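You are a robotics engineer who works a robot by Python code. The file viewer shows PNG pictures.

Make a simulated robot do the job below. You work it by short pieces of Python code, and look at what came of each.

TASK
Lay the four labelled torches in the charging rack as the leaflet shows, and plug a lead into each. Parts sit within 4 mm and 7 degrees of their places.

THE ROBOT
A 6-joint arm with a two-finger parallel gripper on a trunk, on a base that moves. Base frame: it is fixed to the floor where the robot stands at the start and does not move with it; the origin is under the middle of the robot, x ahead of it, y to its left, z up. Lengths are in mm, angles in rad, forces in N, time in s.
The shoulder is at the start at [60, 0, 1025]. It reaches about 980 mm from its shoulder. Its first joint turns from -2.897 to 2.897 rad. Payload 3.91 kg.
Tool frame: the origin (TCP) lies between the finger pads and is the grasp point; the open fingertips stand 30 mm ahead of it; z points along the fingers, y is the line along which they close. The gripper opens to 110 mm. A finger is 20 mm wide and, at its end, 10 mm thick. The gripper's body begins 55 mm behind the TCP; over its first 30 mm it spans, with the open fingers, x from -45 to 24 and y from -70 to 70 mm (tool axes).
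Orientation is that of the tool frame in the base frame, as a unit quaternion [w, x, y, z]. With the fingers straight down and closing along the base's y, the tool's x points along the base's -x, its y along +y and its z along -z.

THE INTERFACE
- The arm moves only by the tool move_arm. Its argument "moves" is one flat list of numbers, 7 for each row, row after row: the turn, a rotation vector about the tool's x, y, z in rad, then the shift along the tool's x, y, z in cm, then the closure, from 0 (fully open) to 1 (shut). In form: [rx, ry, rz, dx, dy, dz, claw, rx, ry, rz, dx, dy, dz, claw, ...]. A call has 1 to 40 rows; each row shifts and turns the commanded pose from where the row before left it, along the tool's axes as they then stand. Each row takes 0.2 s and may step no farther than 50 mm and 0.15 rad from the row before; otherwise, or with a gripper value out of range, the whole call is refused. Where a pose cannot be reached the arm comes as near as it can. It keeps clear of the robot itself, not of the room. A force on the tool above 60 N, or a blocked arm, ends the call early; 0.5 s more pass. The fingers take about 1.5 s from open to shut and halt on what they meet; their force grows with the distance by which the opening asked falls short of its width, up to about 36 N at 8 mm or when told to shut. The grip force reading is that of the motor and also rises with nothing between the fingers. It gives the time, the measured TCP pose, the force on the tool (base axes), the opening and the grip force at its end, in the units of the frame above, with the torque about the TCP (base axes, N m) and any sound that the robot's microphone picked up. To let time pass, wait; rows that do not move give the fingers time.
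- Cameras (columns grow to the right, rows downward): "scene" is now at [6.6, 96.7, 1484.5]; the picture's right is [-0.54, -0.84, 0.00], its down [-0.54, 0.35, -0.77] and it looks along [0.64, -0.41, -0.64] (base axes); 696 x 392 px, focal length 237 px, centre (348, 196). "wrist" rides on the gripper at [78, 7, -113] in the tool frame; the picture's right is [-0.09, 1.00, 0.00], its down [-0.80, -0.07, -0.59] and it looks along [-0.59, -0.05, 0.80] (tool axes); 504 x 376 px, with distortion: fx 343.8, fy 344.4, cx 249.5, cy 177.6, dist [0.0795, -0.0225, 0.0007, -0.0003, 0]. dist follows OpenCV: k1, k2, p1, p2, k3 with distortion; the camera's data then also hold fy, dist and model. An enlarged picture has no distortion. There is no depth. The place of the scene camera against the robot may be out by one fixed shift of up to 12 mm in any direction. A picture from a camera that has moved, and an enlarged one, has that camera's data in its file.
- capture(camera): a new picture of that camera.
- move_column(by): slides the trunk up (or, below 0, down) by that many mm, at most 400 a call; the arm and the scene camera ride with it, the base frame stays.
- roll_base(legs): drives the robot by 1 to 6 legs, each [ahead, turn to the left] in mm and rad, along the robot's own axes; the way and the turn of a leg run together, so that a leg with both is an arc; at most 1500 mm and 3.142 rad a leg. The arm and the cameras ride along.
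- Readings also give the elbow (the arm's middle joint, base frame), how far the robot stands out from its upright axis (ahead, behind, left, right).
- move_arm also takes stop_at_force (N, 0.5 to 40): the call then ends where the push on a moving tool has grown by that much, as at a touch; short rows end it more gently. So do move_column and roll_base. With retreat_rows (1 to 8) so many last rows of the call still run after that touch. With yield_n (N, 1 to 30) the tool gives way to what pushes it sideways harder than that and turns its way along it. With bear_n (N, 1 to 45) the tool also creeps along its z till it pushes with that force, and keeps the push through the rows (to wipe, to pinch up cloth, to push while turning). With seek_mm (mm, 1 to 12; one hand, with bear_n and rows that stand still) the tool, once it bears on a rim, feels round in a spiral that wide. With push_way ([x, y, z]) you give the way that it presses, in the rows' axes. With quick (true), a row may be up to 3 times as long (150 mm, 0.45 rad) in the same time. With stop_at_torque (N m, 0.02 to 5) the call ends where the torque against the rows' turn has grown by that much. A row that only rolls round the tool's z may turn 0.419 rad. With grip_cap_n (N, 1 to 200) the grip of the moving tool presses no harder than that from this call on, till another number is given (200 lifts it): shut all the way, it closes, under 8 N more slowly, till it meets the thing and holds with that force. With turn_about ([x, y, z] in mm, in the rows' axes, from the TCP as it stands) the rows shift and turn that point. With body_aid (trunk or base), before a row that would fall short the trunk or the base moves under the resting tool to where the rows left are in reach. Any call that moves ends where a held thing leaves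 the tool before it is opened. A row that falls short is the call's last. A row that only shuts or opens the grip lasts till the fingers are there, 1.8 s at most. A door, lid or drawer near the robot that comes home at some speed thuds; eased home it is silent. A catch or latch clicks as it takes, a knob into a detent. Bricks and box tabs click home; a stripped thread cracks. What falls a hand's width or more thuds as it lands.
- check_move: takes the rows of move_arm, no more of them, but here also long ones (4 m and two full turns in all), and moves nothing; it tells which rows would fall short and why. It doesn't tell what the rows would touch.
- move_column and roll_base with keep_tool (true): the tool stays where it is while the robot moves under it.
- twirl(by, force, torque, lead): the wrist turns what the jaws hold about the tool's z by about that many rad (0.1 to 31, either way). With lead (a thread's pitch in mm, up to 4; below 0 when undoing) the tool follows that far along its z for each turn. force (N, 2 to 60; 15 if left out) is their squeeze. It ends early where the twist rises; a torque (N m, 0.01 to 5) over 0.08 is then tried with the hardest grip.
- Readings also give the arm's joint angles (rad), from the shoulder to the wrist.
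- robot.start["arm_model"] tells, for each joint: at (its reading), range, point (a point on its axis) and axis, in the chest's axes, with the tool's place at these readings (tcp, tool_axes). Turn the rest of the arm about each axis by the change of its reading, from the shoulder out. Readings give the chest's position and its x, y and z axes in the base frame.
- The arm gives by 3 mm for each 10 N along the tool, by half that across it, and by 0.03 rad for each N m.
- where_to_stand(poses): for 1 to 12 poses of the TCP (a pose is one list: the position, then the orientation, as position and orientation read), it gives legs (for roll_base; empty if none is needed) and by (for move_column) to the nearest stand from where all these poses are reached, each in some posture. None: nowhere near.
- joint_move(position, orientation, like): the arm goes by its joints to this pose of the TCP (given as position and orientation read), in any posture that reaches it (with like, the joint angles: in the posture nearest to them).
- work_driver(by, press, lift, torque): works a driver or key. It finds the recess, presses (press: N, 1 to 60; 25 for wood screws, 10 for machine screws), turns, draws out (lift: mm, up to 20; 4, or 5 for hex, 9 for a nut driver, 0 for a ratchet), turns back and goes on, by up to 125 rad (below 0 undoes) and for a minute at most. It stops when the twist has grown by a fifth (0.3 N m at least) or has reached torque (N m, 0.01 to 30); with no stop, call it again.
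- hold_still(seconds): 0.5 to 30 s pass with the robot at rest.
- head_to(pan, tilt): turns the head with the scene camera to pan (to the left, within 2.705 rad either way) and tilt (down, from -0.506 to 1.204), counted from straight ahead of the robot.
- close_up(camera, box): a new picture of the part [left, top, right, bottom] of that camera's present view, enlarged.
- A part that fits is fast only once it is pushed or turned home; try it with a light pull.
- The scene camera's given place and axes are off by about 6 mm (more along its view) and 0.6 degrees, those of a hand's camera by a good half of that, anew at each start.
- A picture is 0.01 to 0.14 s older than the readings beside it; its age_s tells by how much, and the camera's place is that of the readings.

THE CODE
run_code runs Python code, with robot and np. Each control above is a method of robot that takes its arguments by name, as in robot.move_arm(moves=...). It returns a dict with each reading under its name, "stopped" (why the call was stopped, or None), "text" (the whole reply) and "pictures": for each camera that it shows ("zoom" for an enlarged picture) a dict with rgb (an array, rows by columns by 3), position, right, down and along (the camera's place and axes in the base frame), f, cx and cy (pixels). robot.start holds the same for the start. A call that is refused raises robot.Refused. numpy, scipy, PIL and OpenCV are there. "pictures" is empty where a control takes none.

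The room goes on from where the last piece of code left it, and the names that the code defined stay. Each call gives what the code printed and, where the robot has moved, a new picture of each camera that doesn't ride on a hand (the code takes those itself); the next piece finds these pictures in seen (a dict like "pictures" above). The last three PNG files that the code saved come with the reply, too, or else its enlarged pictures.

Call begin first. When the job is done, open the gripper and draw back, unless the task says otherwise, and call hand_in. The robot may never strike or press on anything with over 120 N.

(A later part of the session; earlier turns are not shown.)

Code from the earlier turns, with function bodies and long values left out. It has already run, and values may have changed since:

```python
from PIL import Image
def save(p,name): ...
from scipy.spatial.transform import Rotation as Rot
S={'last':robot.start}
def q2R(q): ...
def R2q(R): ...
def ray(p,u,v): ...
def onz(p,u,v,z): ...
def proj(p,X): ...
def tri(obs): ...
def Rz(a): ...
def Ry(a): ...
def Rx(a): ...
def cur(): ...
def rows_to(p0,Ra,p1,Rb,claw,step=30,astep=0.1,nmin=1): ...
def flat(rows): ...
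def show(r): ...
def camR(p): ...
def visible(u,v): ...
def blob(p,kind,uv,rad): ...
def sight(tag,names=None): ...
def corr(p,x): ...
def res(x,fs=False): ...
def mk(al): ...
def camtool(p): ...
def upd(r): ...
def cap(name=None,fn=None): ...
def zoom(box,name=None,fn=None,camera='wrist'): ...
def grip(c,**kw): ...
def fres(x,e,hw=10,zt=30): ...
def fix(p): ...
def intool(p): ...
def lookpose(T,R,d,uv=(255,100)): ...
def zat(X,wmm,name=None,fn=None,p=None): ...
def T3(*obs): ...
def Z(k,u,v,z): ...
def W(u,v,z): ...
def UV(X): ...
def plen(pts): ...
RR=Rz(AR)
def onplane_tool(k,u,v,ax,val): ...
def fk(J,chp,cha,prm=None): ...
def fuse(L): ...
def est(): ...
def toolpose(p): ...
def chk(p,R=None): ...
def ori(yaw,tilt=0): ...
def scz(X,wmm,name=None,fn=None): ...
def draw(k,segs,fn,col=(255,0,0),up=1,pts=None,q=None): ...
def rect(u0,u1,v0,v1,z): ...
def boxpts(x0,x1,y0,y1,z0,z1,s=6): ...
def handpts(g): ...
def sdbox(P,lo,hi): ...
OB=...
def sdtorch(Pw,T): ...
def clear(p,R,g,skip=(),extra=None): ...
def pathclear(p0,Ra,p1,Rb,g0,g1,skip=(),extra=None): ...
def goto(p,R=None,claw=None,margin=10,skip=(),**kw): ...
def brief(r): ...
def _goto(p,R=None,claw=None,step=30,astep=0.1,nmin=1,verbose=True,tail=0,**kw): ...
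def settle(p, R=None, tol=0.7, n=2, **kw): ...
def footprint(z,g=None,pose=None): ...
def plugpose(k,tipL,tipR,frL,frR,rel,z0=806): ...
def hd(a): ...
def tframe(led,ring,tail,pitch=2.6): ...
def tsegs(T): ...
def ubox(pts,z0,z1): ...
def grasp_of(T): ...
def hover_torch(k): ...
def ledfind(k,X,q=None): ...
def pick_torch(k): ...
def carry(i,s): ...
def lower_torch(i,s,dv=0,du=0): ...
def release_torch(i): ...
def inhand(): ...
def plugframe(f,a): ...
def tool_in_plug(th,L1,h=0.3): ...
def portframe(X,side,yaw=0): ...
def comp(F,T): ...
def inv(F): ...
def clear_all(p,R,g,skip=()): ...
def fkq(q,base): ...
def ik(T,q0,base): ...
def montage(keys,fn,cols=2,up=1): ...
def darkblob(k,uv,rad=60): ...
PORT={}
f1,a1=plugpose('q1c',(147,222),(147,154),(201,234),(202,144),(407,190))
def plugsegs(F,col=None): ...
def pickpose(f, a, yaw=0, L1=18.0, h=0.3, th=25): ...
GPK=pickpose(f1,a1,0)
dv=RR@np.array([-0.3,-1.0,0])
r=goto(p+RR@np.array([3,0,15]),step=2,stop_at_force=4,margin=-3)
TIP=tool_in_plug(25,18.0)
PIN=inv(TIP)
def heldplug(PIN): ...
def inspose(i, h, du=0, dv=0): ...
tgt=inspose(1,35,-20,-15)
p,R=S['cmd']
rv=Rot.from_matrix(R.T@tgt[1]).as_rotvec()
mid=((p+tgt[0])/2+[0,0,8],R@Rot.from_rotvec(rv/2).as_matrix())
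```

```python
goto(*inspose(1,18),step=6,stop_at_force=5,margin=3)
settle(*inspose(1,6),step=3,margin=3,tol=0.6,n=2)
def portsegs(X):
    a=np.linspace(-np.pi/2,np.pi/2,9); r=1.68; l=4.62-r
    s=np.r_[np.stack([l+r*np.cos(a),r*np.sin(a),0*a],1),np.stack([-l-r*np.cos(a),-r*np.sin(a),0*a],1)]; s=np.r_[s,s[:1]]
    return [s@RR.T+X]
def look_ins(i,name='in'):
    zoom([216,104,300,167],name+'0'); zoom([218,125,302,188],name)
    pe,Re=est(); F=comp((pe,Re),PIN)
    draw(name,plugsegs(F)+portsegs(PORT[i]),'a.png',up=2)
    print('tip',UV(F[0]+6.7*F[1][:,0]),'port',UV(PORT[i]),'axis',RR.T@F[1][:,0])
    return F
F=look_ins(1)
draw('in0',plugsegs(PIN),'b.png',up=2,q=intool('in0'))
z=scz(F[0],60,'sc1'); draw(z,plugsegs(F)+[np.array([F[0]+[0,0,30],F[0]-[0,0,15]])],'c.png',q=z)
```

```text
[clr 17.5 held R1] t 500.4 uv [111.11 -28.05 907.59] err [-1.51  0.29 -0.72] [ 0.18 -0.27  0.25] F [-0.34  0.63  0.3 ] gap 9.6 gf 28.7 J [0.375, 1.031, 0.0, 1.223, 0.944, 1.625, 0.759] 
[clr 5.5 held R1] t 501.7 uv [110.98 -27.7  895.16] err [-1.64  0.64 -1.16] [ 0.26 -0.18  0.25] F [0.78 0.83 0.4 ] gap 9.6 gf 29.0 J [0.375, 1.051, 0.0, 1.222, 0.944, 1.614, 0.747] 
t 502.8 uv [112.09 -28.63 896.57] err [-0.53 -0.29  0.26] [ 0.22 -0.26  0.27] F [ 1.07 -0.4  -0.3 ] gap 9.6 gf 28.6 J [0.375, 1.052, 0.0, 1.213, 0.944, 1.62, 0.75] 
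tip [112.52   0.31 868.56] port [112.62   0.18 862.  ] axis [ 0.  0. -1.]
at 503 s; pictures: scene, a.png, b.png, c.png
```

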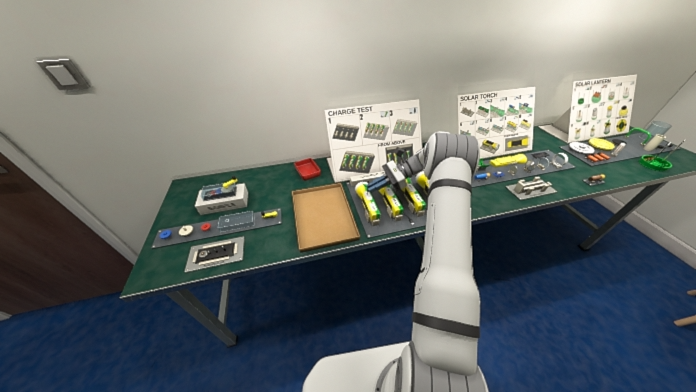

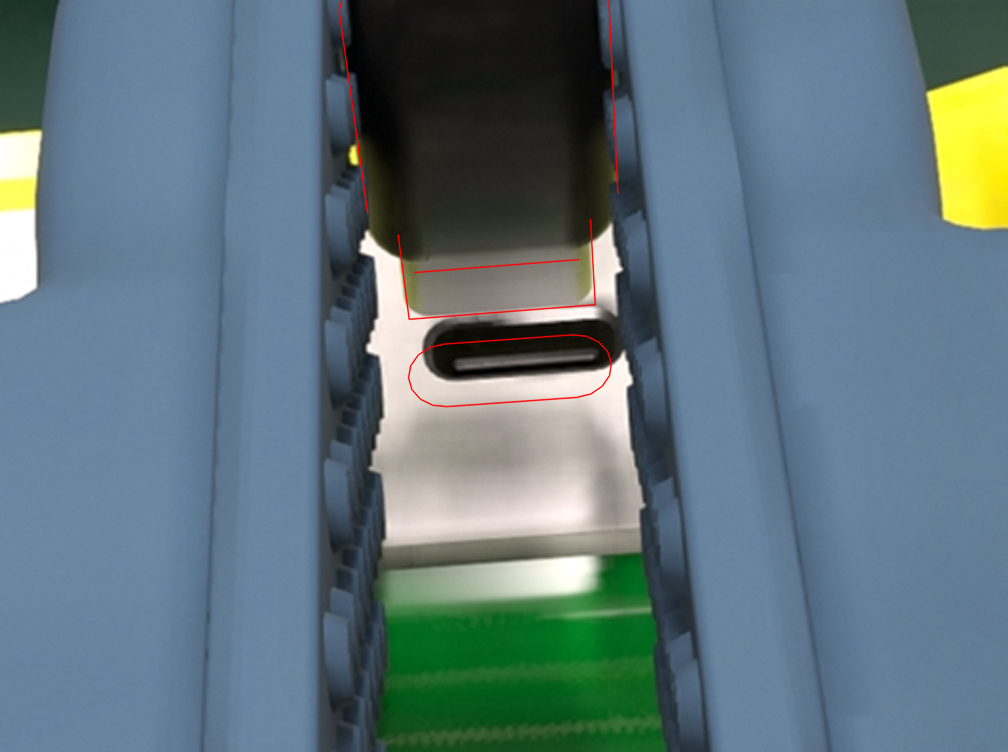

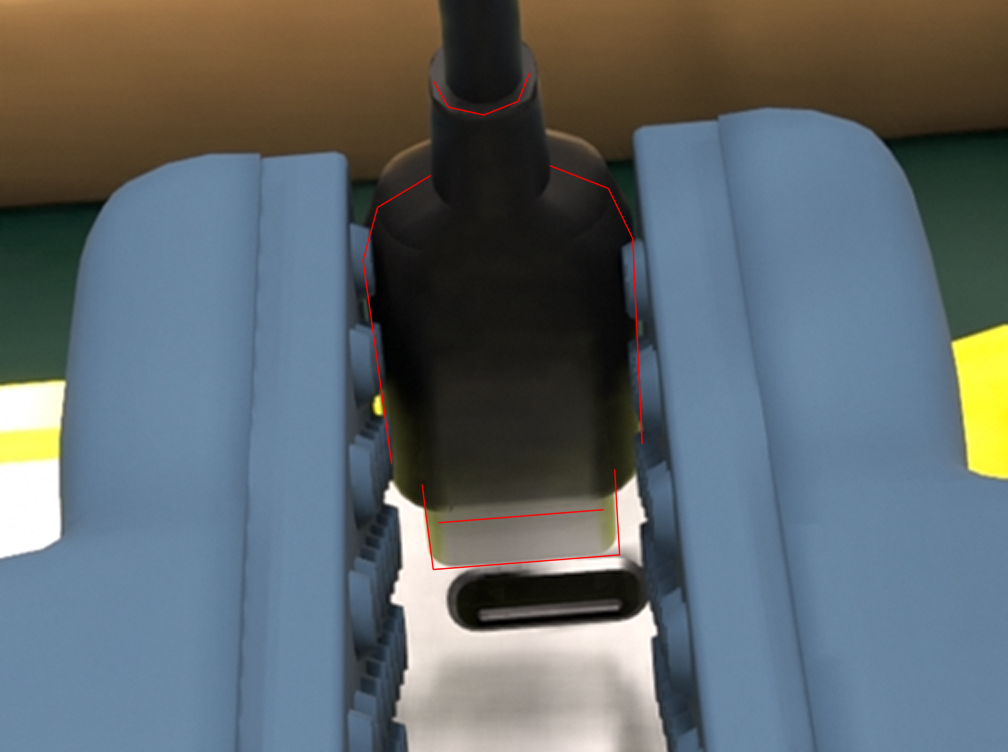

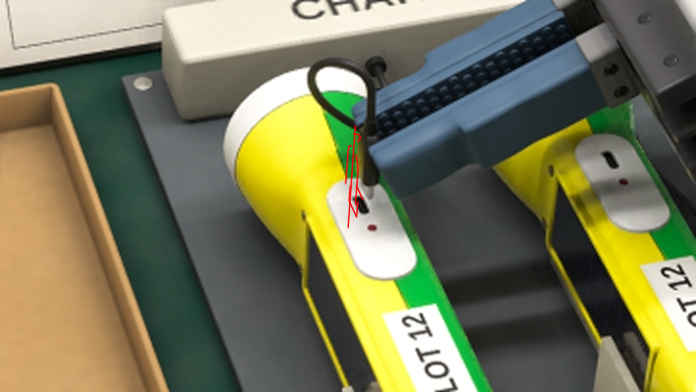

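```python
def rel(du=0,dv=0,dz=0,**kw):
    p,R=S['cmd']; kw.setdefault('margin',-2); kw.setdefault('step',1); return goto(p+RR@np.array([du,dv,dz]),R,**kw)
S['held']=None
rel(0.9,1.1,-4.0,stop_at_force=2.5,tail=1)
F=look_ins(1)
```

```text
[clr 7.0 tips R1] t 504.2 uv [113.23 -28.52 893.54] err [-0.3  -1.28  1.22] [ 0.19 -0.22  0.21] F [-0.65  0.56 -0.1 ] gap 9.6 gf 28.9 J [0.375, 1.059, 0.0, 1.21, 0.944, 1.616, 0.749] 
tip [113.3    0.6  865.18] port [112.62   0.18 862.  ] axis [ 0.  0. -1.]
at 504 s; pictures: scene, a.png
```

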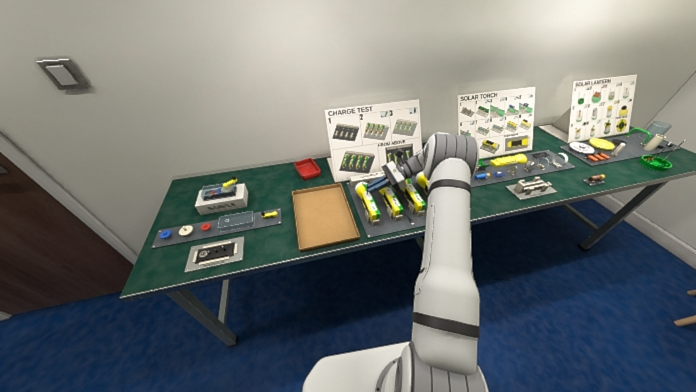

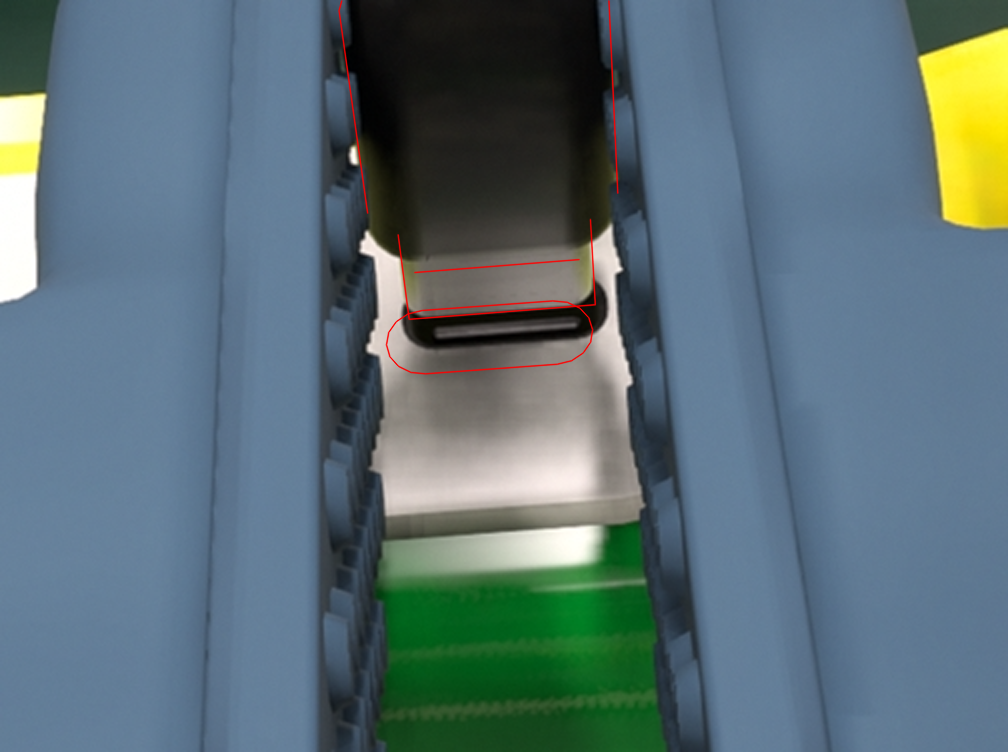

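```python
rel(0.0,0.4,-1.5,stop_at_force=2.5,tail=1,step=0.5)
F=look_ins(1); Image.open('a.png').save('b.png')
r=rel(0,0,-4.0,stop_at_force=2.5,step=0.4)
r=upd(robot.hold_still(seconds=0.6)); print('F',RR.T@np.array(r['mean force']))
F=look_ins(1)
```

```text
[clr 5.5 tips R1] t 505.4 uv [112.88 -27.97 891.  ] err [-0.64 -1.13  0.19] [ 0.21 -0.21  0.16] F [-0.71  0.97  0.1 ] gap 9.6 gf 29.0 J [0.374, 1.063, 0.0, 1.208, 0.946, 1.614, 0.749] 
tip [113.3    0.9  863.06] port [112.62   0.18 862.  ] axis [ 0.  0. -1.]
[clr 1.5 tips R1] t 507.5 uv [113.32 -27.78 890.11] err [-0.2  -0.94  3.3 ] [-0.13 -0.08 -0.29] F [0.72 0.23 2.  ] gap 9.6 gf 28.4 J [0.374, 1.059, 0.0, 1.216, 0.946, 1.602, 0.75] STOP stopped in row 8: the force on the tool changed by as much as was asked; the commanded pos
F [-0.02  0.01  1.11]
tip [113.31   1.17 861.42] port [112.62   0.18 862.  ] axis [ 0. -0. -1.]
at 508 s; pictures: scene, b.png, a.png
```

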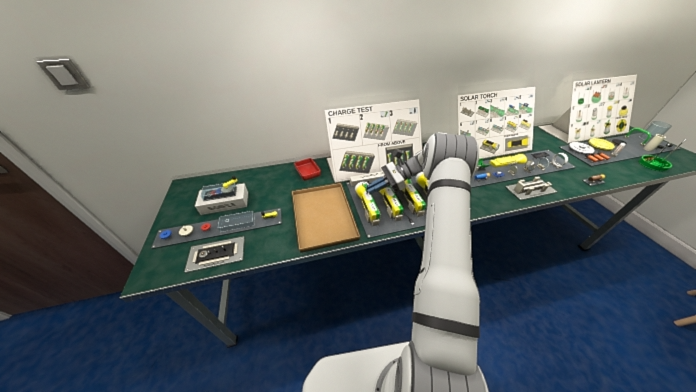

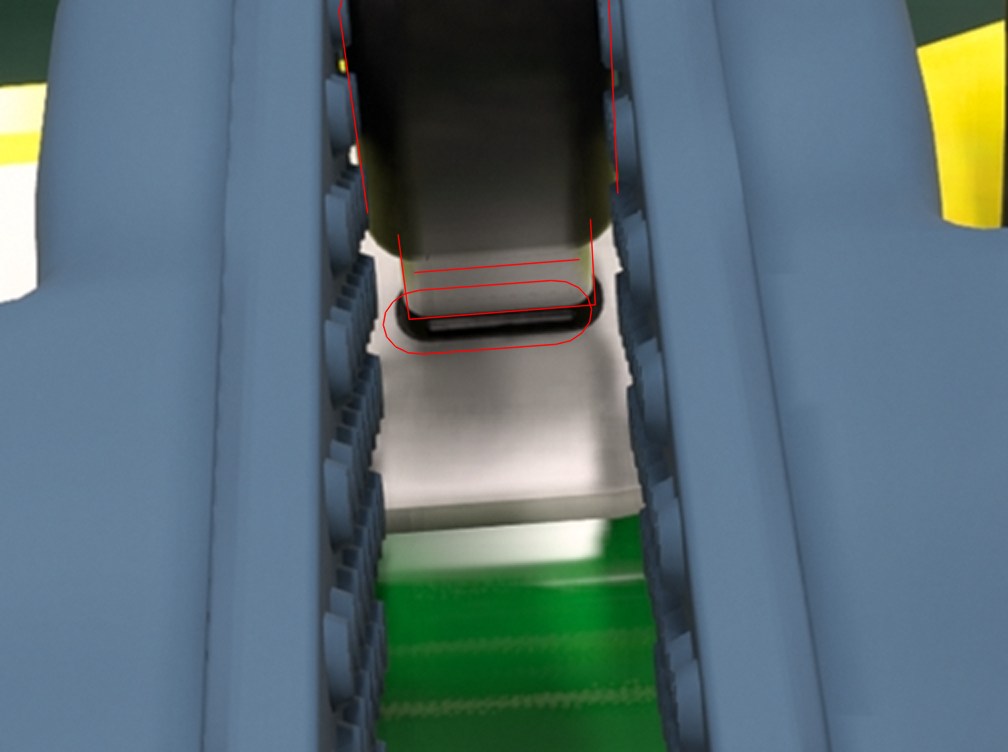

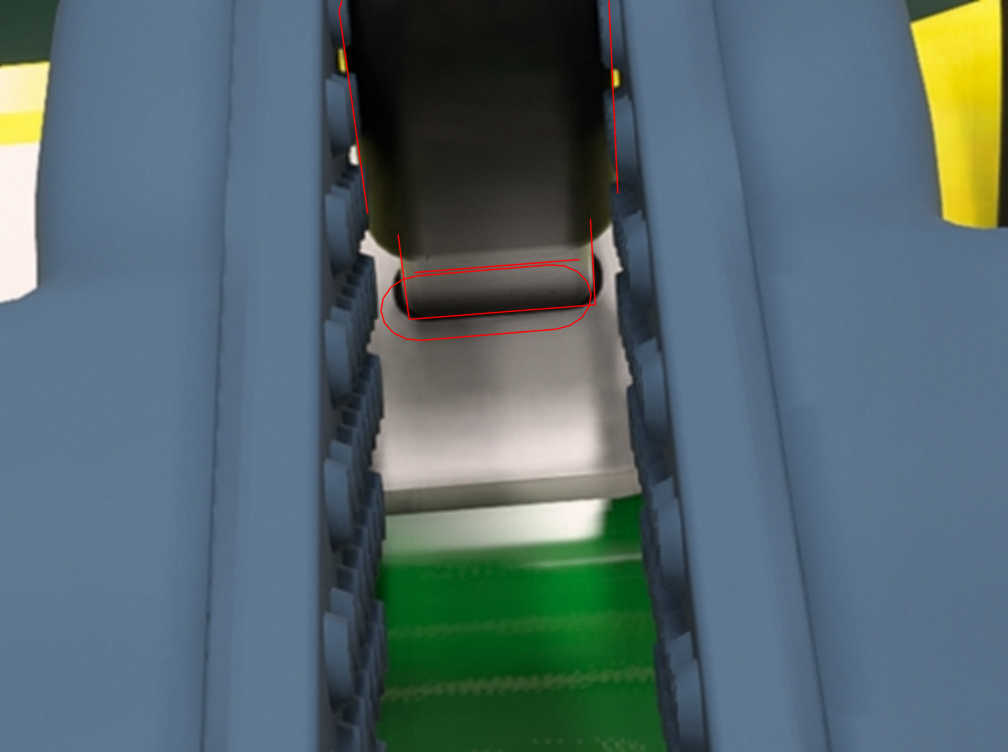

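```python
r=rel(0,0,-5.0,stop_at_force=6,step=0.4); print(r['text'])
r=upd(robot.hold_still(seconds=0.6)); print('F',RR.T@np.array(r['mean force']))
F=look_ins(1); draw('in0',plugsegs(PIN),'b.png',up=2,q=intool('in0'))
```

```text
[clr 0.0 tips R1] t 510.8 uv [113.12 -27.95 888.27] err [-0.21 -0.17  3.16] [ 0.35 -0.09 -0.04] F [-0.08 -0.9  -0.2 ] gap 9.6 gf 28.6 J [0.374, 1.063, 0.0, 1.216, 0.949, 1.604, 0.745] STOP stopped in row 11: the force on the tool changed by as much as was asked; the commanded po
t: 510.8
position: [671.0, -61.5, 888.1]
orientation: [-0.397, 0.568, 0.621, 0.365]
ft_force: [0.0, -0.9, -0.2]
ft_torque: [-0.03, 0.04, 0.02]
finger_gap: 9.6
grip_force: 28.6
joint angles: [0.374, 1.063, 0.0, 1.216, 0.949, 1.604, 0.745]
elbow: [399.5, -133.4, 1188.7]
joints allow a turn about the tool's z of: [2.269, -3.665]
trunk travel left (down, up): [-450.0, 160.0]
robot x, y, heading: [1.1, 3.1, -0.001]
stands out: [745.0, 260.0, 263.0, 304.0]
chest position: [0.1, -0.1, 1026.0]
chest axes: [[1.0, 0.0001, -0.0002], [-0.0001, 1.0, 0.0], [0.0002, 0.0, 1.0]]
head pan, tilt: [-0.152, 0.749]
stops so far: 1, the hardest at 74 N
stopped in row 11: the force on the tool changed by as much as was asked; the commanded pose now lies on the row's line, as far along as the tool got
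F [-0.26  0.41 -0.53]
tip [113.73   1.26 860.12] port [112.62   0.18 862.  ] axis [ 0.  0. -1.]
at 511 s; pictures: scene, a.png, b.png
```

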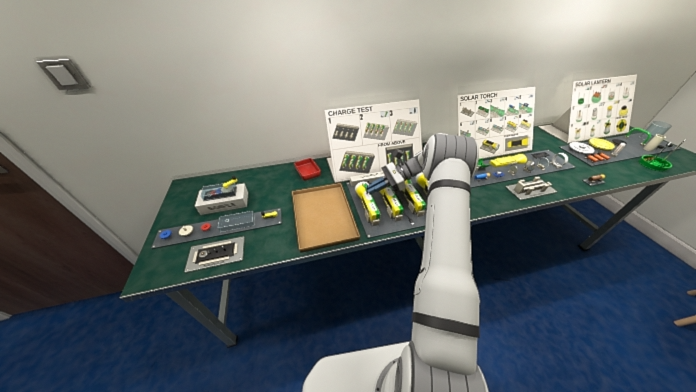

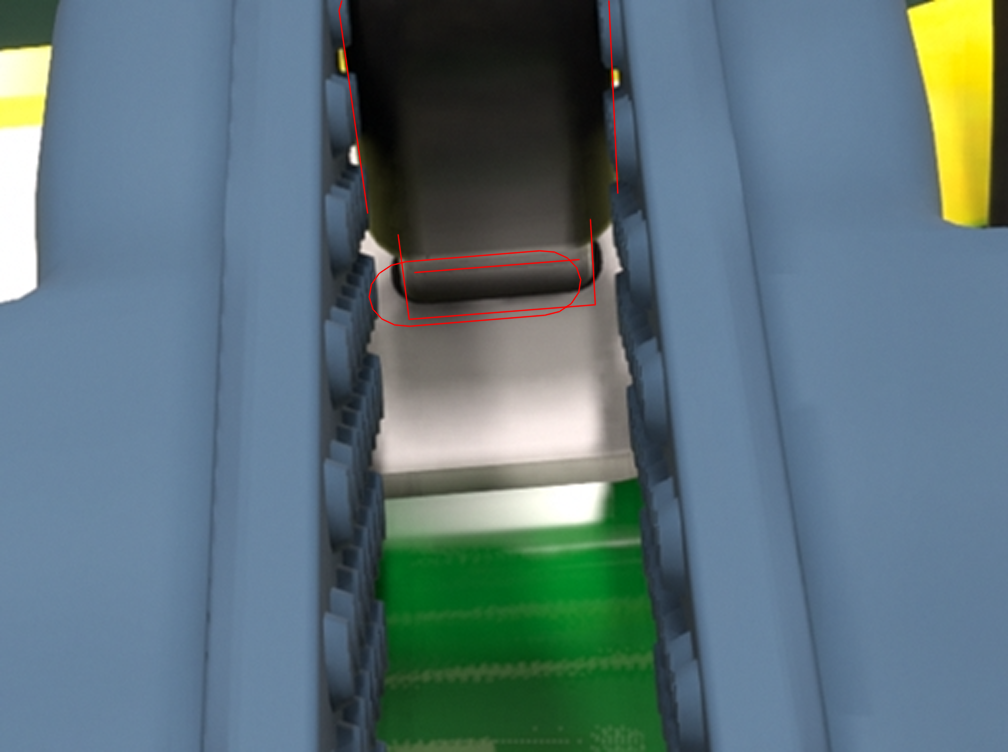

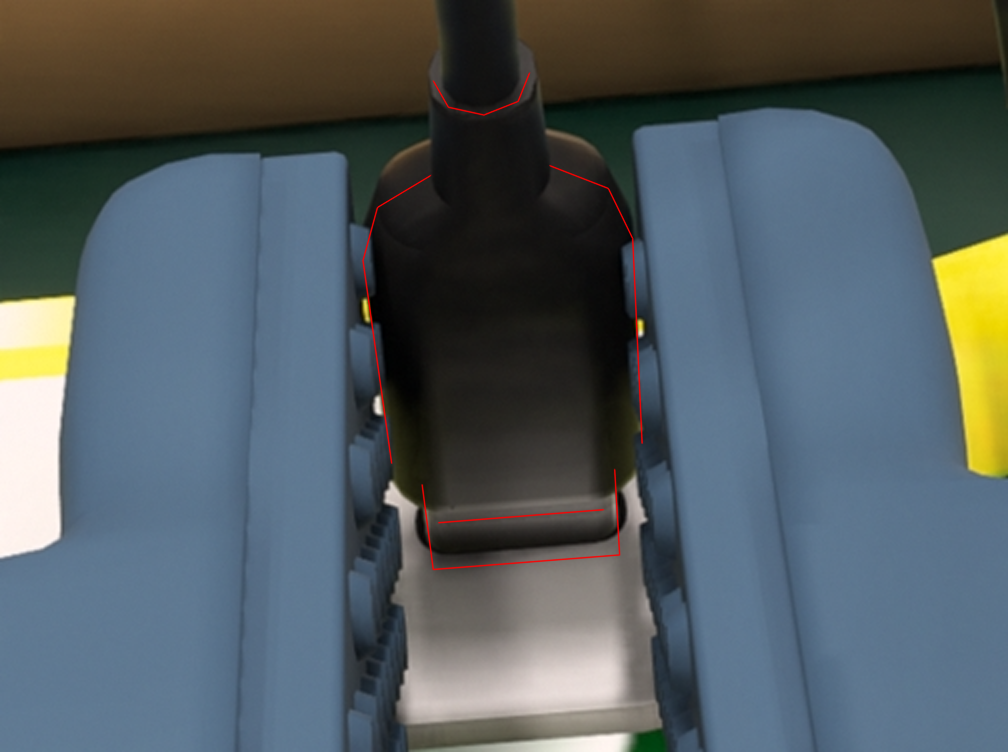

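```python
r=rel(0,0.2,-9.0,stop_at_force=14,step=0.5,margin=-6); print(r['text'])
r=upd(robot.hold_still(seconds=0.6)); print('F',RR.T@np.array(r['mean force']))
F=look_ins(1); draw('in0',plugsegs(PIN),'b.png',up=2,q=intool('in0'))
scz(F[0],60,'sc1','c.png')
```

```text
[clr -5.5 tips R1] t 515.3 uv [113.22 -27.57 883.97] err [0.1  0.18 4.7 ] [ 0.26 -0.06  0.15] F [-0.4   1.14  8.6 ] gap 9.6 gf 28.9 J [0.375, 1.073, 0.0, 1.211, 0.951, 1.606, 0.74] 
t: 515.3
position: [670.9, -59.8, 884.5]
orientation: [-0.399, 0.566, 0.622, 0.366]
ft_force: [-0.5, 1.1, 8.6]
ft_torque: [0.24, 0.03, 0.02]
finger_gap: 9.6
grip_force: 28.9
joint angles: [0.375, 1.073, 0.0, 1.211, 0.951, 1.606, 0.74]
elbow: [405.6, -134.4, 1182.7]
joints allow a turn about the tool's z of: [2.269, -3.665]
trunk travel left (down, up): [-450.0, 160.0]
robot x, y, heading: [1.1, 3.1, -0.001]
stands out: [745.0, 260.0, 263.0, 305.0]
chest position: [0.2, -0.6, 1024.8]
chest axes: [[1.0, 0.0001, 0.0005], [-0.0001, 1.0, -0.0001], [-0.0005, 0.0001, 1.0]]
head pan, tilt: [-0.152, 0.749]
heard: snap
stops so far: 1, the hardest at 74 N
F [-0.71  0.84  7.83]
tip [113.47   1.85 855.47] port [112.62   0.18 862.  ] axis [ 0.    0.01 -1.  ]
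at 516 s; pictures: scene, a.png, b.png, c.png
```

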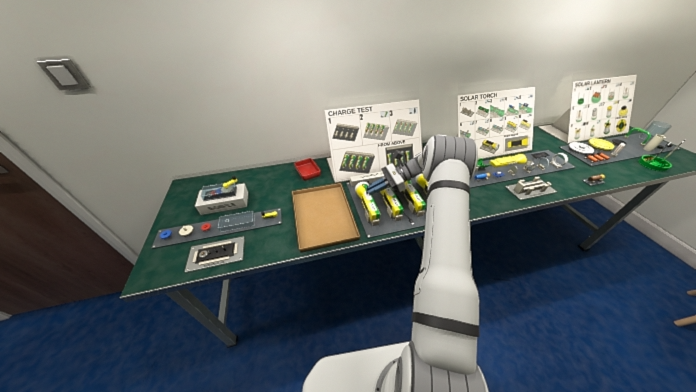

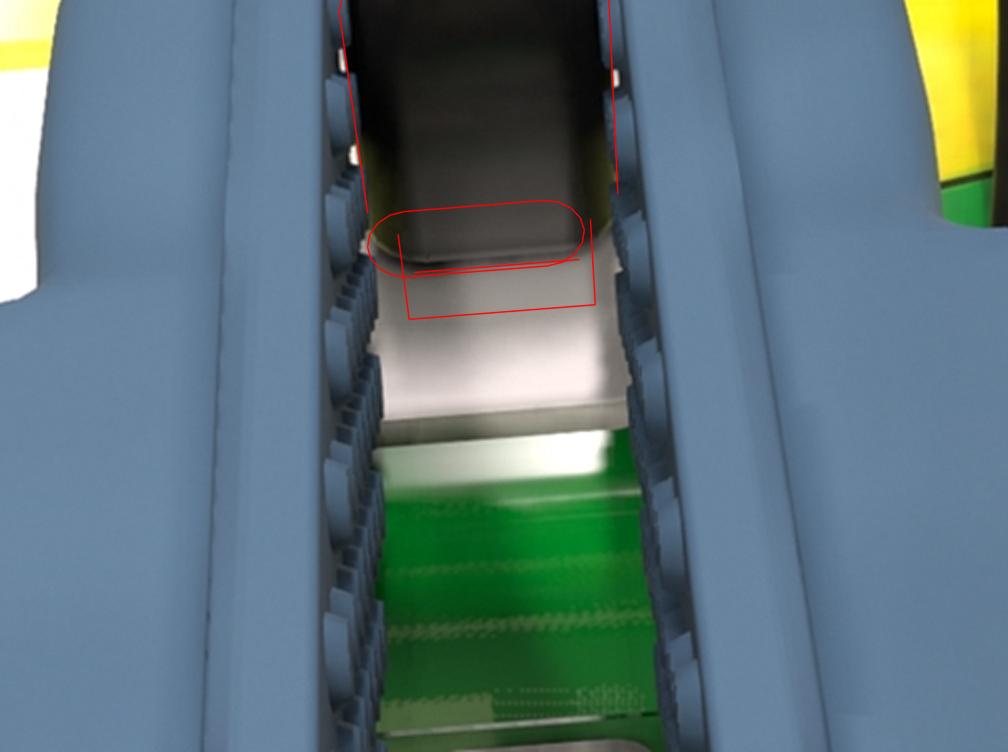

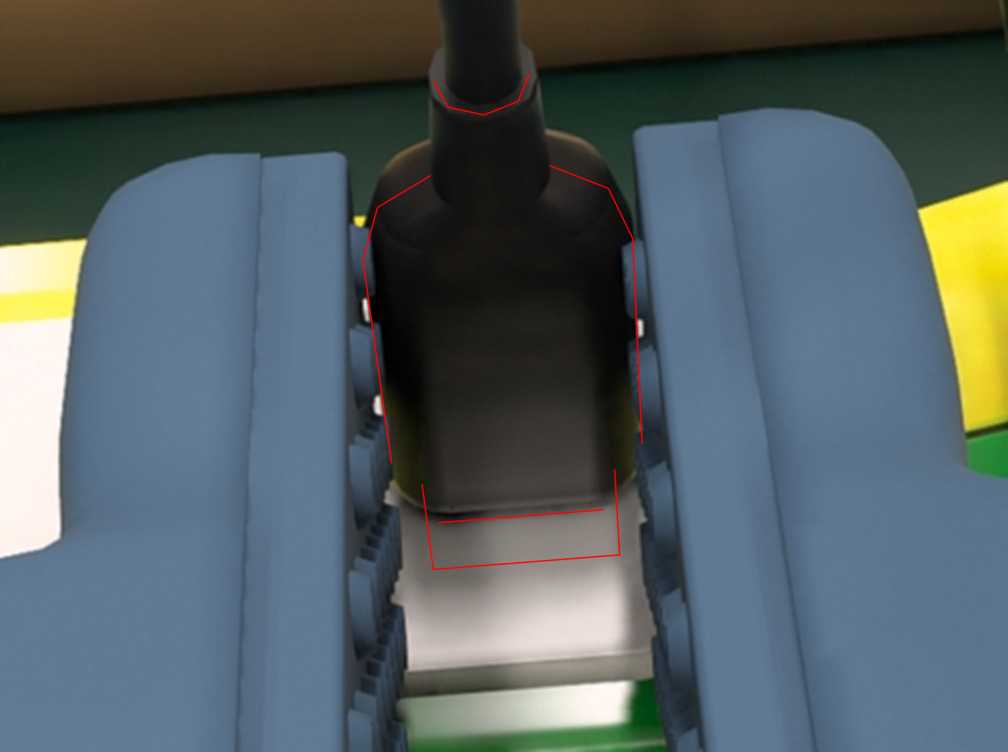

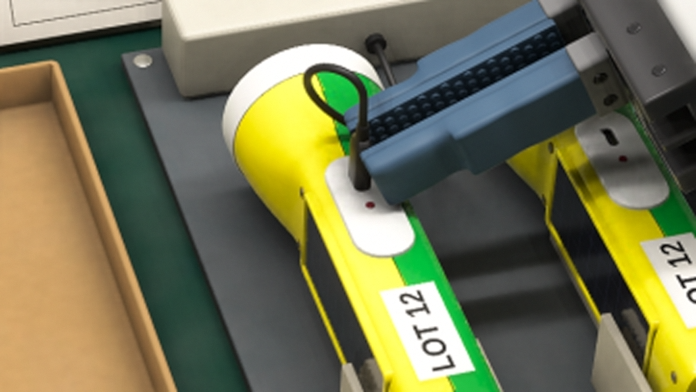

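```python
zoom([218,125,302,188],'s0')
r=rel(0,0,-2.0,stop_at_force=6,step=0.5,margin=-9,tail=2); print([l for l in r['text'].split('\n') if 'heard' in l])
zoom([218,125,302,188],'s1')
def unload():
    for k in range(6):
        r=upd(robot.hold_still(seconds=0.5)); Fz=r['mean force'][2]; print('F',RR.T@np.array(r['mean force']))
        if Fz<1.5: break
        rel(0,0,min(Fz*0.33,4),step=1,margin=-9,verbose=False)
unload()
zoom([218,125,302,188],'s2')
grip(0.8)
zoom([218,125,302,188],'s3')
montage(['s0','s1','s2','s3'],'a.png')
```

```text
[clr -7.5 tips R1] t 517.3 uv [113.27 -27.99 882.79] err [ 0.16 -0.24  5.51] [ 0.33 -0.13  0.04] F [-0.5   0.89 11.52] gap 9.6 gf 28.9 J [0.375, 1.077, 0.0, 1.208, 0.953, 1.607, 0.738] 
[]
F [-0.96  0.72 11.14]
F [-0.29  0.31  2.66]
F [-0.11 -0.1   0.83]
t 521.4 pos [671.1, -60.6, 883.4] q [-0.396, 0.569, 0.623, 0.363] F [0.8, 0.9, 0.9] T [0.0, 0.0, 0.0] gap 21.9 gf 0.1 stop None
at 521 s; pictures: scene, a.png
```

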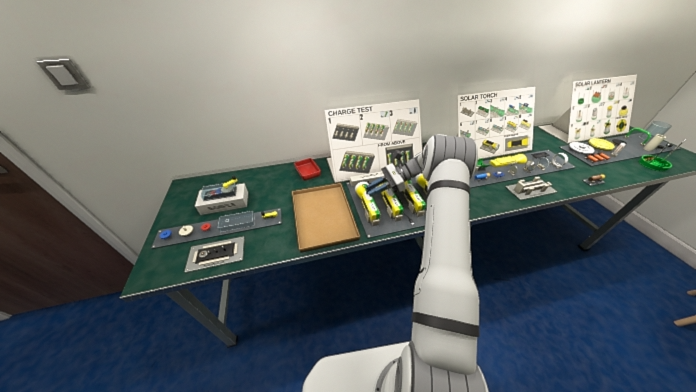

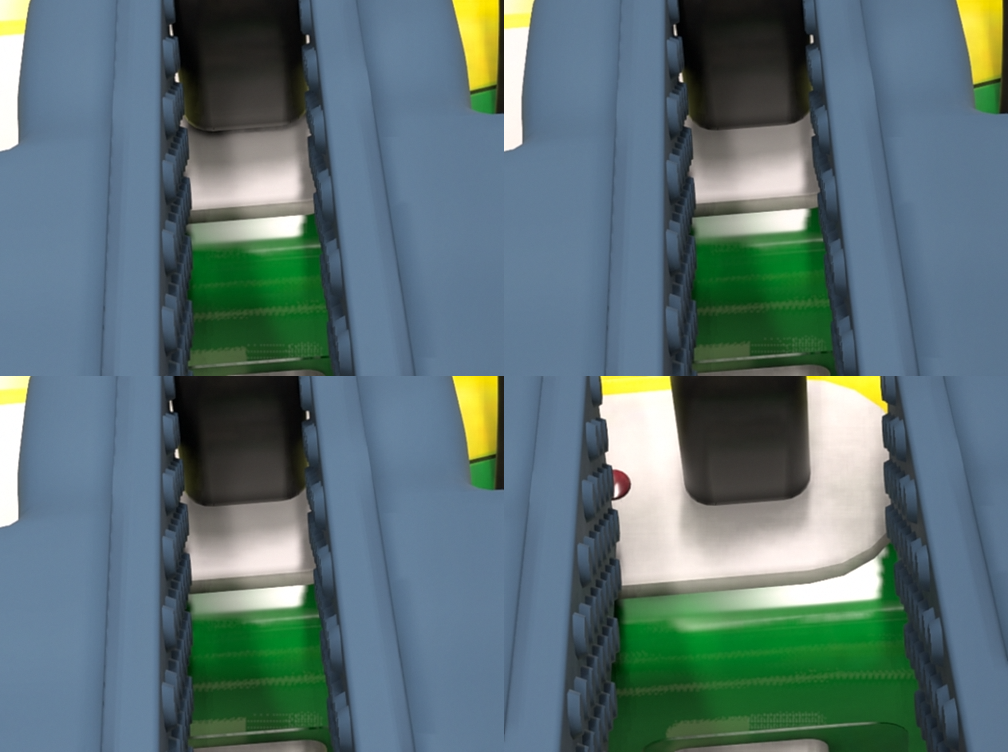

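```python
def retreat():
    p,R=S['cmd']
    goto(p-12*R[:,2]+[0,0,1],step=3,margin=-9,stop_at_force=4)
    goto(p-60*R[:,2]+[0,0,5],step=10,margin=1,stop_at_force=4)
retreat()
OB['plug1']=((104,-8,860),(122,8,925))
R=ori(-90,-40)
p=cap('i1','b.png')
zat(PORT[1]+[0,0,8],45,'i1a','a.png',p)
scz(PORT[1]+[0,0,10],60,'sc1','c.png')
```

```text
[clr 0.6 tips R1] t 522.9 uv [111.76 -39.09 887.96] err [-1.28 -0.44  0.11] [-0.27  0.09  0.11] F [-0.03 -0.3   0.  ] gap 21.9 gf 0.2 J [0.389, 1.072, 0.0, 1.194, 0.935, 1.62, 0.75] 
[clr 7.1 tips R1] t 525.4 uv [112.69 -82.81 912.05] err [-0.04 -0.58  0.08] [-0.29  0.05  0.15] F [ 0.72 -0.87 -0.3 ] gap 21.9 gf 0.0 J [0.445, 1.091, 0.0, 1.077, 0.908, 1.714, 0.801]
at 525 s; pictures: scene, b.png, a.png, c.png
```

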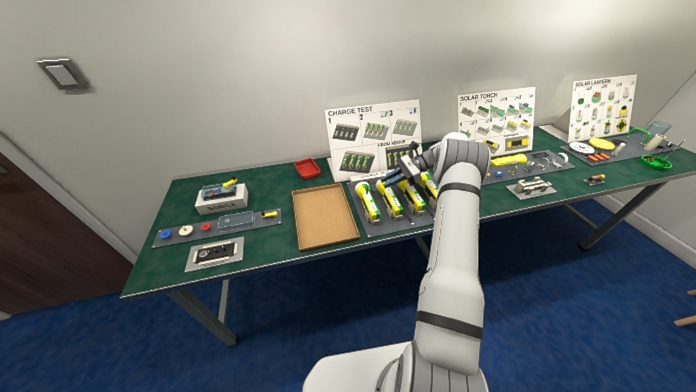

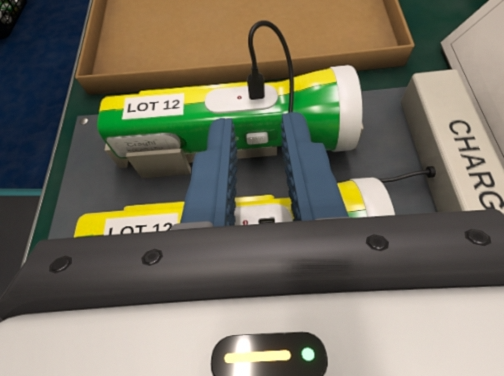

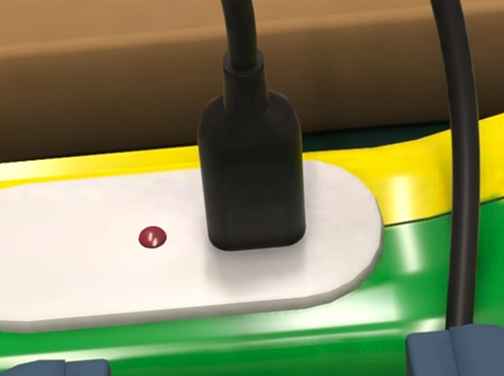

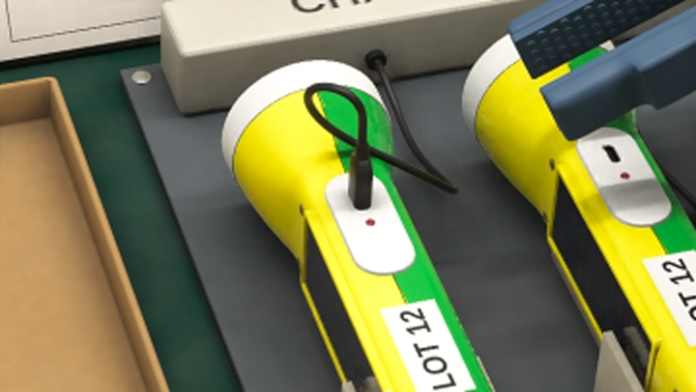

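```python
OB['plug1']=((102,-12,860),(150,22,930))
p,R=S['cmd']
goto(W(70,-130,960),ori(-90,40))
R=ori(-90,20)
goto(lookpose(W(-15,-131,809),R,260),R)
p=cap(); zat(W(-15,-131,809),60,'q2c','a.png',p)
```

```text
[clr 31.2 tips R2] t 526.8 uv [  70.14 -131.54  961.36] err [ 0.14 -1.54  1.36] [-0.11  0.13  0.39] F [ 0.08 -0.21  0.  ] gap 21.9 gf 0.1 J [0.468, 0.831, 0.0, 1.251, 0.571, 1.497, 0.831] 
[clr 36.5 tips R3] t 528.1 uv [ -14.95 -151.84  930.27] err [-1.52 -0.64  0.22] [-0.13 -0.23  0.24] F [ 0.56 -0.45 -1.4 ] gap 21.9 gf 0.2 J [0.487, 0.606, 0.0, 1.662, 0.328, 1.091, 0.801]
at 528 s; pictures: scene, a.png
```

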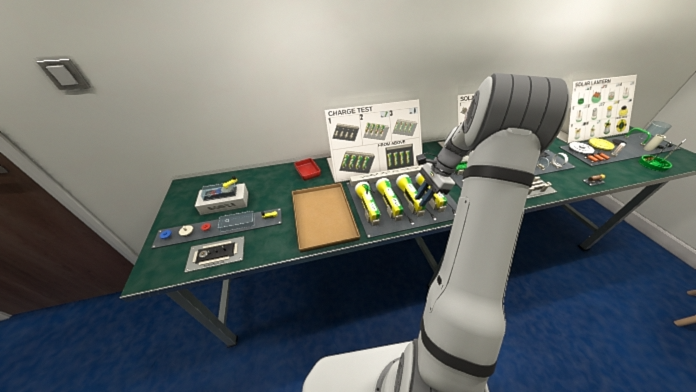

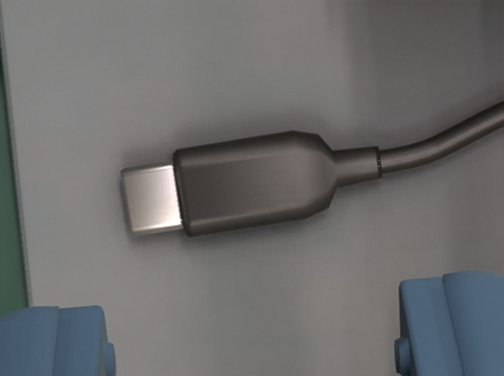

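```python
f2,a2=plugpose('q2c',(129,238),(120,169),(187,238),(174,150),(381,162))
def prepick(f,a,yaw=0,dv=0):
    G=pickpose(f,a,yaw); G=(G[0]+RR@np.array([0,dv,0]),G[1]); print(UV(G[0]),clear_all(*G,15,skip=('plate','table')))
    goto(G[0]+[0,0,112],ori(-135,0),claw=0.864)
    grip(0.864)
    goto(G[0]+[0,0,85],G[1])
    settle(G[0]+[0,0,42],G[1],step=8,margin=1.5,tol=0.7)
    p=cap('pk','b.png'); zat(f-8*a,60,'pka',None,p); draw('pka',plugsegs(plugframe(f,a)),'a.png',up=2); print(UV(est()[0]))
    return G
GPK=prepick(f2,a2,-1,-0.7)
```

```text
tip [ -30.34 -131.68  810.3 ] front [ -23.43 -131.15  809.6 ] relief [   1.23 -129.29  809.2 ] heading off -u 4.343487810098916 body w 10.642522170319593
[  -1.86 -131.02  837.72] {'body': '14.9 R2', 'box': '45.0 R2', 'cam': '31.6 R3', 'wrist': '64.6 R3', 'tips': '7.0 R2', 'fingers': '1.5 R2'}
[clr 37.4 tips R3] t 530.4 uv [  -1.13 -132.7   950.42] err [ 0.72 -1.68  0.7 ] [-0.11 -0.16  0.2 ] F [ 0.94 -0.69  0.2 ] gap 14.8 gf 0.1 J [0.333, 0.494, 0.0, 1.754, -0.002, 0.89, 1.927] 
t 531.1 pos [566.7, -175.6, 949.9] q [0.001, 0.904, 0.427, 0.001] F [-0.3, 0.7, 0.9] T [0.0, -0.04, 0.0] gap 14.8 gf 0.1 stop None
[clr 32.3 tips R2] t 533.6 uv [  -1.66 -132.42  923.64] err [ 0.19 -1.4   0.92] [-0.16  0.11  0.32] F [-0.2  -1.09  0.1 ] gap 14.8 gf 0.1 J [0.276, 0.73, 0.0, 1.475, -0.154, 1.353, 2.85] 
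[clr 9.1 tips R2] t 535.0 uv [  -2.44 -132.44  881.4 ] err [-0.58 -1.43  1.68] [-0.08  0.02  0.37] F [ 0.11  0.09 -0.4 ] gap 14.8 gf 0.1 J [0.276, 0.787, 0.0, 1.494, -0.159, 1.276, 2.861] 
t 535.6 uv [  -1.75 -130.99  879.72] err [0.11 0.03 0.  ] [-0.16  0.02 -0.14] F [-0.27 -0.78  0.  ] gap 14.8 gf 0.1 J [0.276, 0.791, 0.0, 1.494, -0.154, 1.274, 2.869] 
[  -2.37 -130.99  880.31]
at 536 s; pictures: scene, b.png, a.png
```

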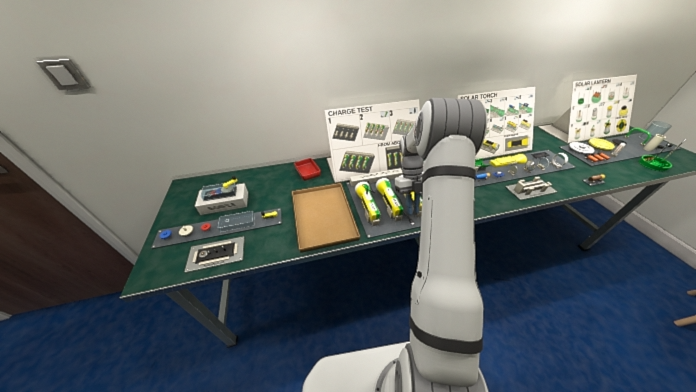

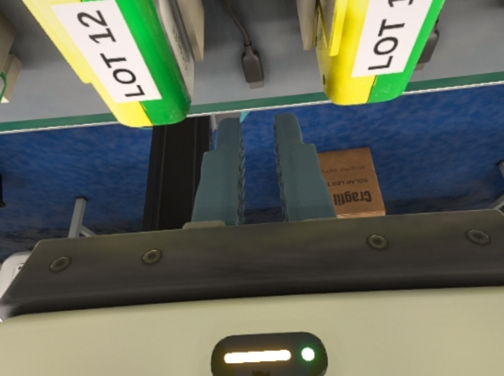

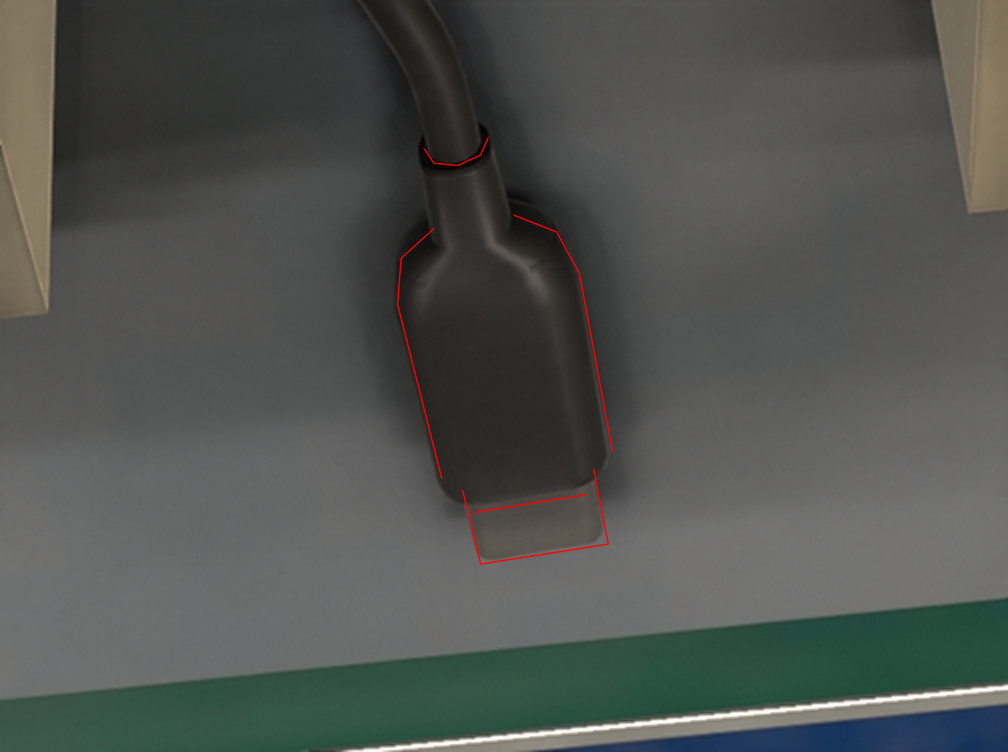

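```python
def descend(G,f,a):
    r=goto(G[0]+[0,0,6],G[1],step=2.5,stop_at_force=3,margin=0.3,tail=1)
    p=cap('pk'); zoom([216,88,300,151],'pka'); draw('pka',plugsegs(plugframe(f,a)),'a.png',up=2); print(UV(est()[0]),UV(G[0]))
descend(GPK,f2,a2)
```

```text
[clr 1.6 fingers R2] t 539.0 uv [  -1.25 -131.59  842.8 ] err [ 0.61 -0.57 -0.92] [-0.04  0.03 -0.14] F [ 0.19 -0.12 -1.3 ] gap 14.8 gf 0.1 J [0.276, 0.848, 0.0, 1.497, -0.157, 1.213, 2.878] 
[  -1.77 -131.56  842.87] [  -1.86 -131.02  837.72]
at 539 s; pictures: scene, a.png
```

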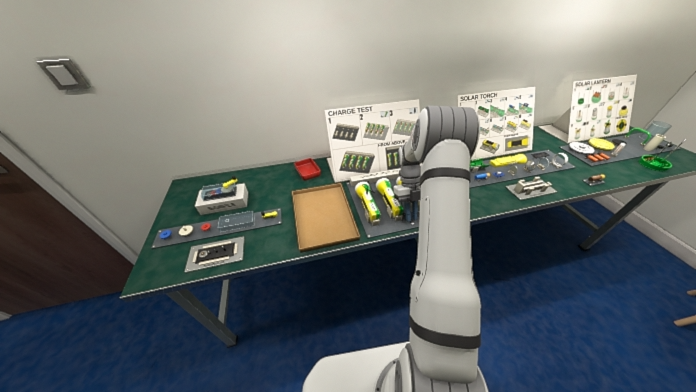

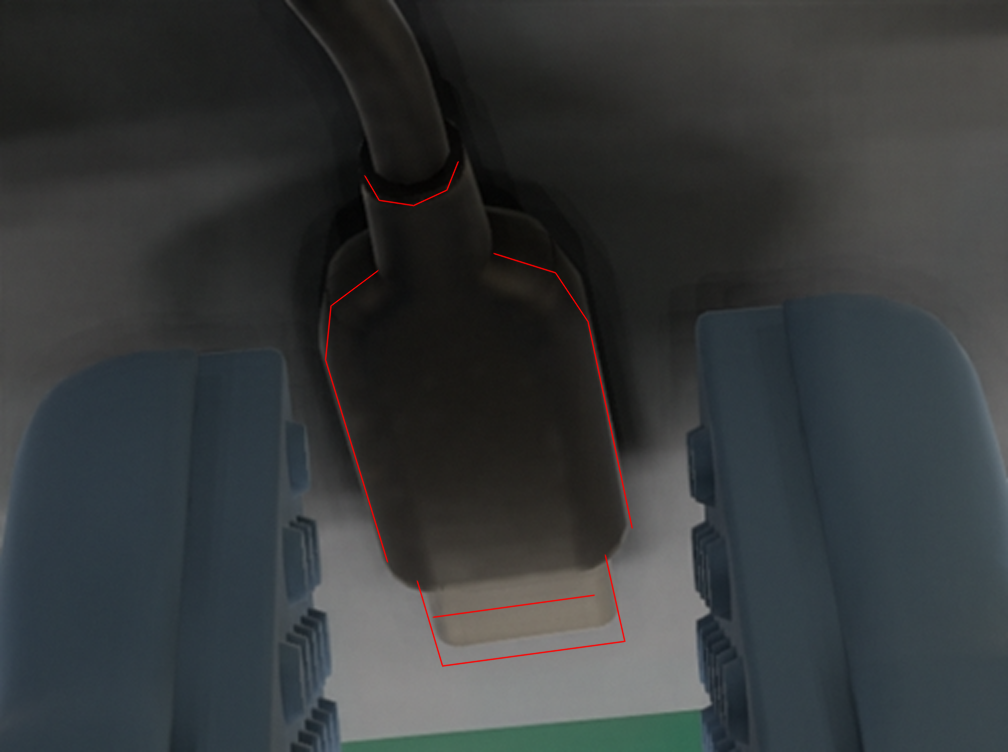

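```python
def touch_grip(du=0,dv=0):
    p,R=S['cmd']
    r=goto(p+RR@np.array([du,dv,-8.5]),step=0.5,stop_at_force=2,margin=-3)
    r=upd(robot.hold_still(seconds=0.5)); cap(); print(r['mean force'],UV(est()[0]),UV(GPK[0]))
    assert est()[0][2]<GPK[0][2]+1.5
    zoom([216,93,300,156],'pkb',None)
    grip(1.0,grip_cap_n=30)
    p,R=S['cmd']
    r=goto(p+RR@np.array([3,0,15]),step=2,stop_at_force=4,margin=-3)
    zoom([216,93,300,156],'pkd',None)
    draw('pkd',plugsegs(PIN),'b.png',up=2,q=intool('pkd'))
touch_grip(0,0.7)
```

```text
[clr -2.2 tips plate] t 542.6 uv [  -2.41 -132.34  836.76] err [-0.55 -2.02  1.55] [-0.06  0.07 -0.18] F [-0.68 -0.84  0.7 ] gap 14.8 gf 0.7 J [0.278, 0.857, 0.0, 1.499, -0.159, 1.203, 2.88] STOP stopped in row 16: the force on the tool changed by as much as was asked; the commanded po
[-0.47, -0.11, 0.98] [  -2.85 -132.21  836.77] [  -1.86 -131.02  837.72]
t 544.5 pos [565.4, -175.0, 836.8] q [0.008, 0.975, 0.036, -0.218] F [0.0, -0.2, 1.2] T [0.01, 0.03, -0.02] gap 9.6 gf 28.6 stop None
[clr 3.3 fingers R3] t 546.5 uv [   1.33 -131.24  852.13] err [0.74 1.1  0.37] [0.05 0.11 0.03] F [-0.16 -0.59  0.2 ] gap 9.6 gf 28.5 J [0.274, 0.84, 0.0, 1.485, -0.155, 1.236, 2.876]
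at 547 s; pictures: scene, b.png
```

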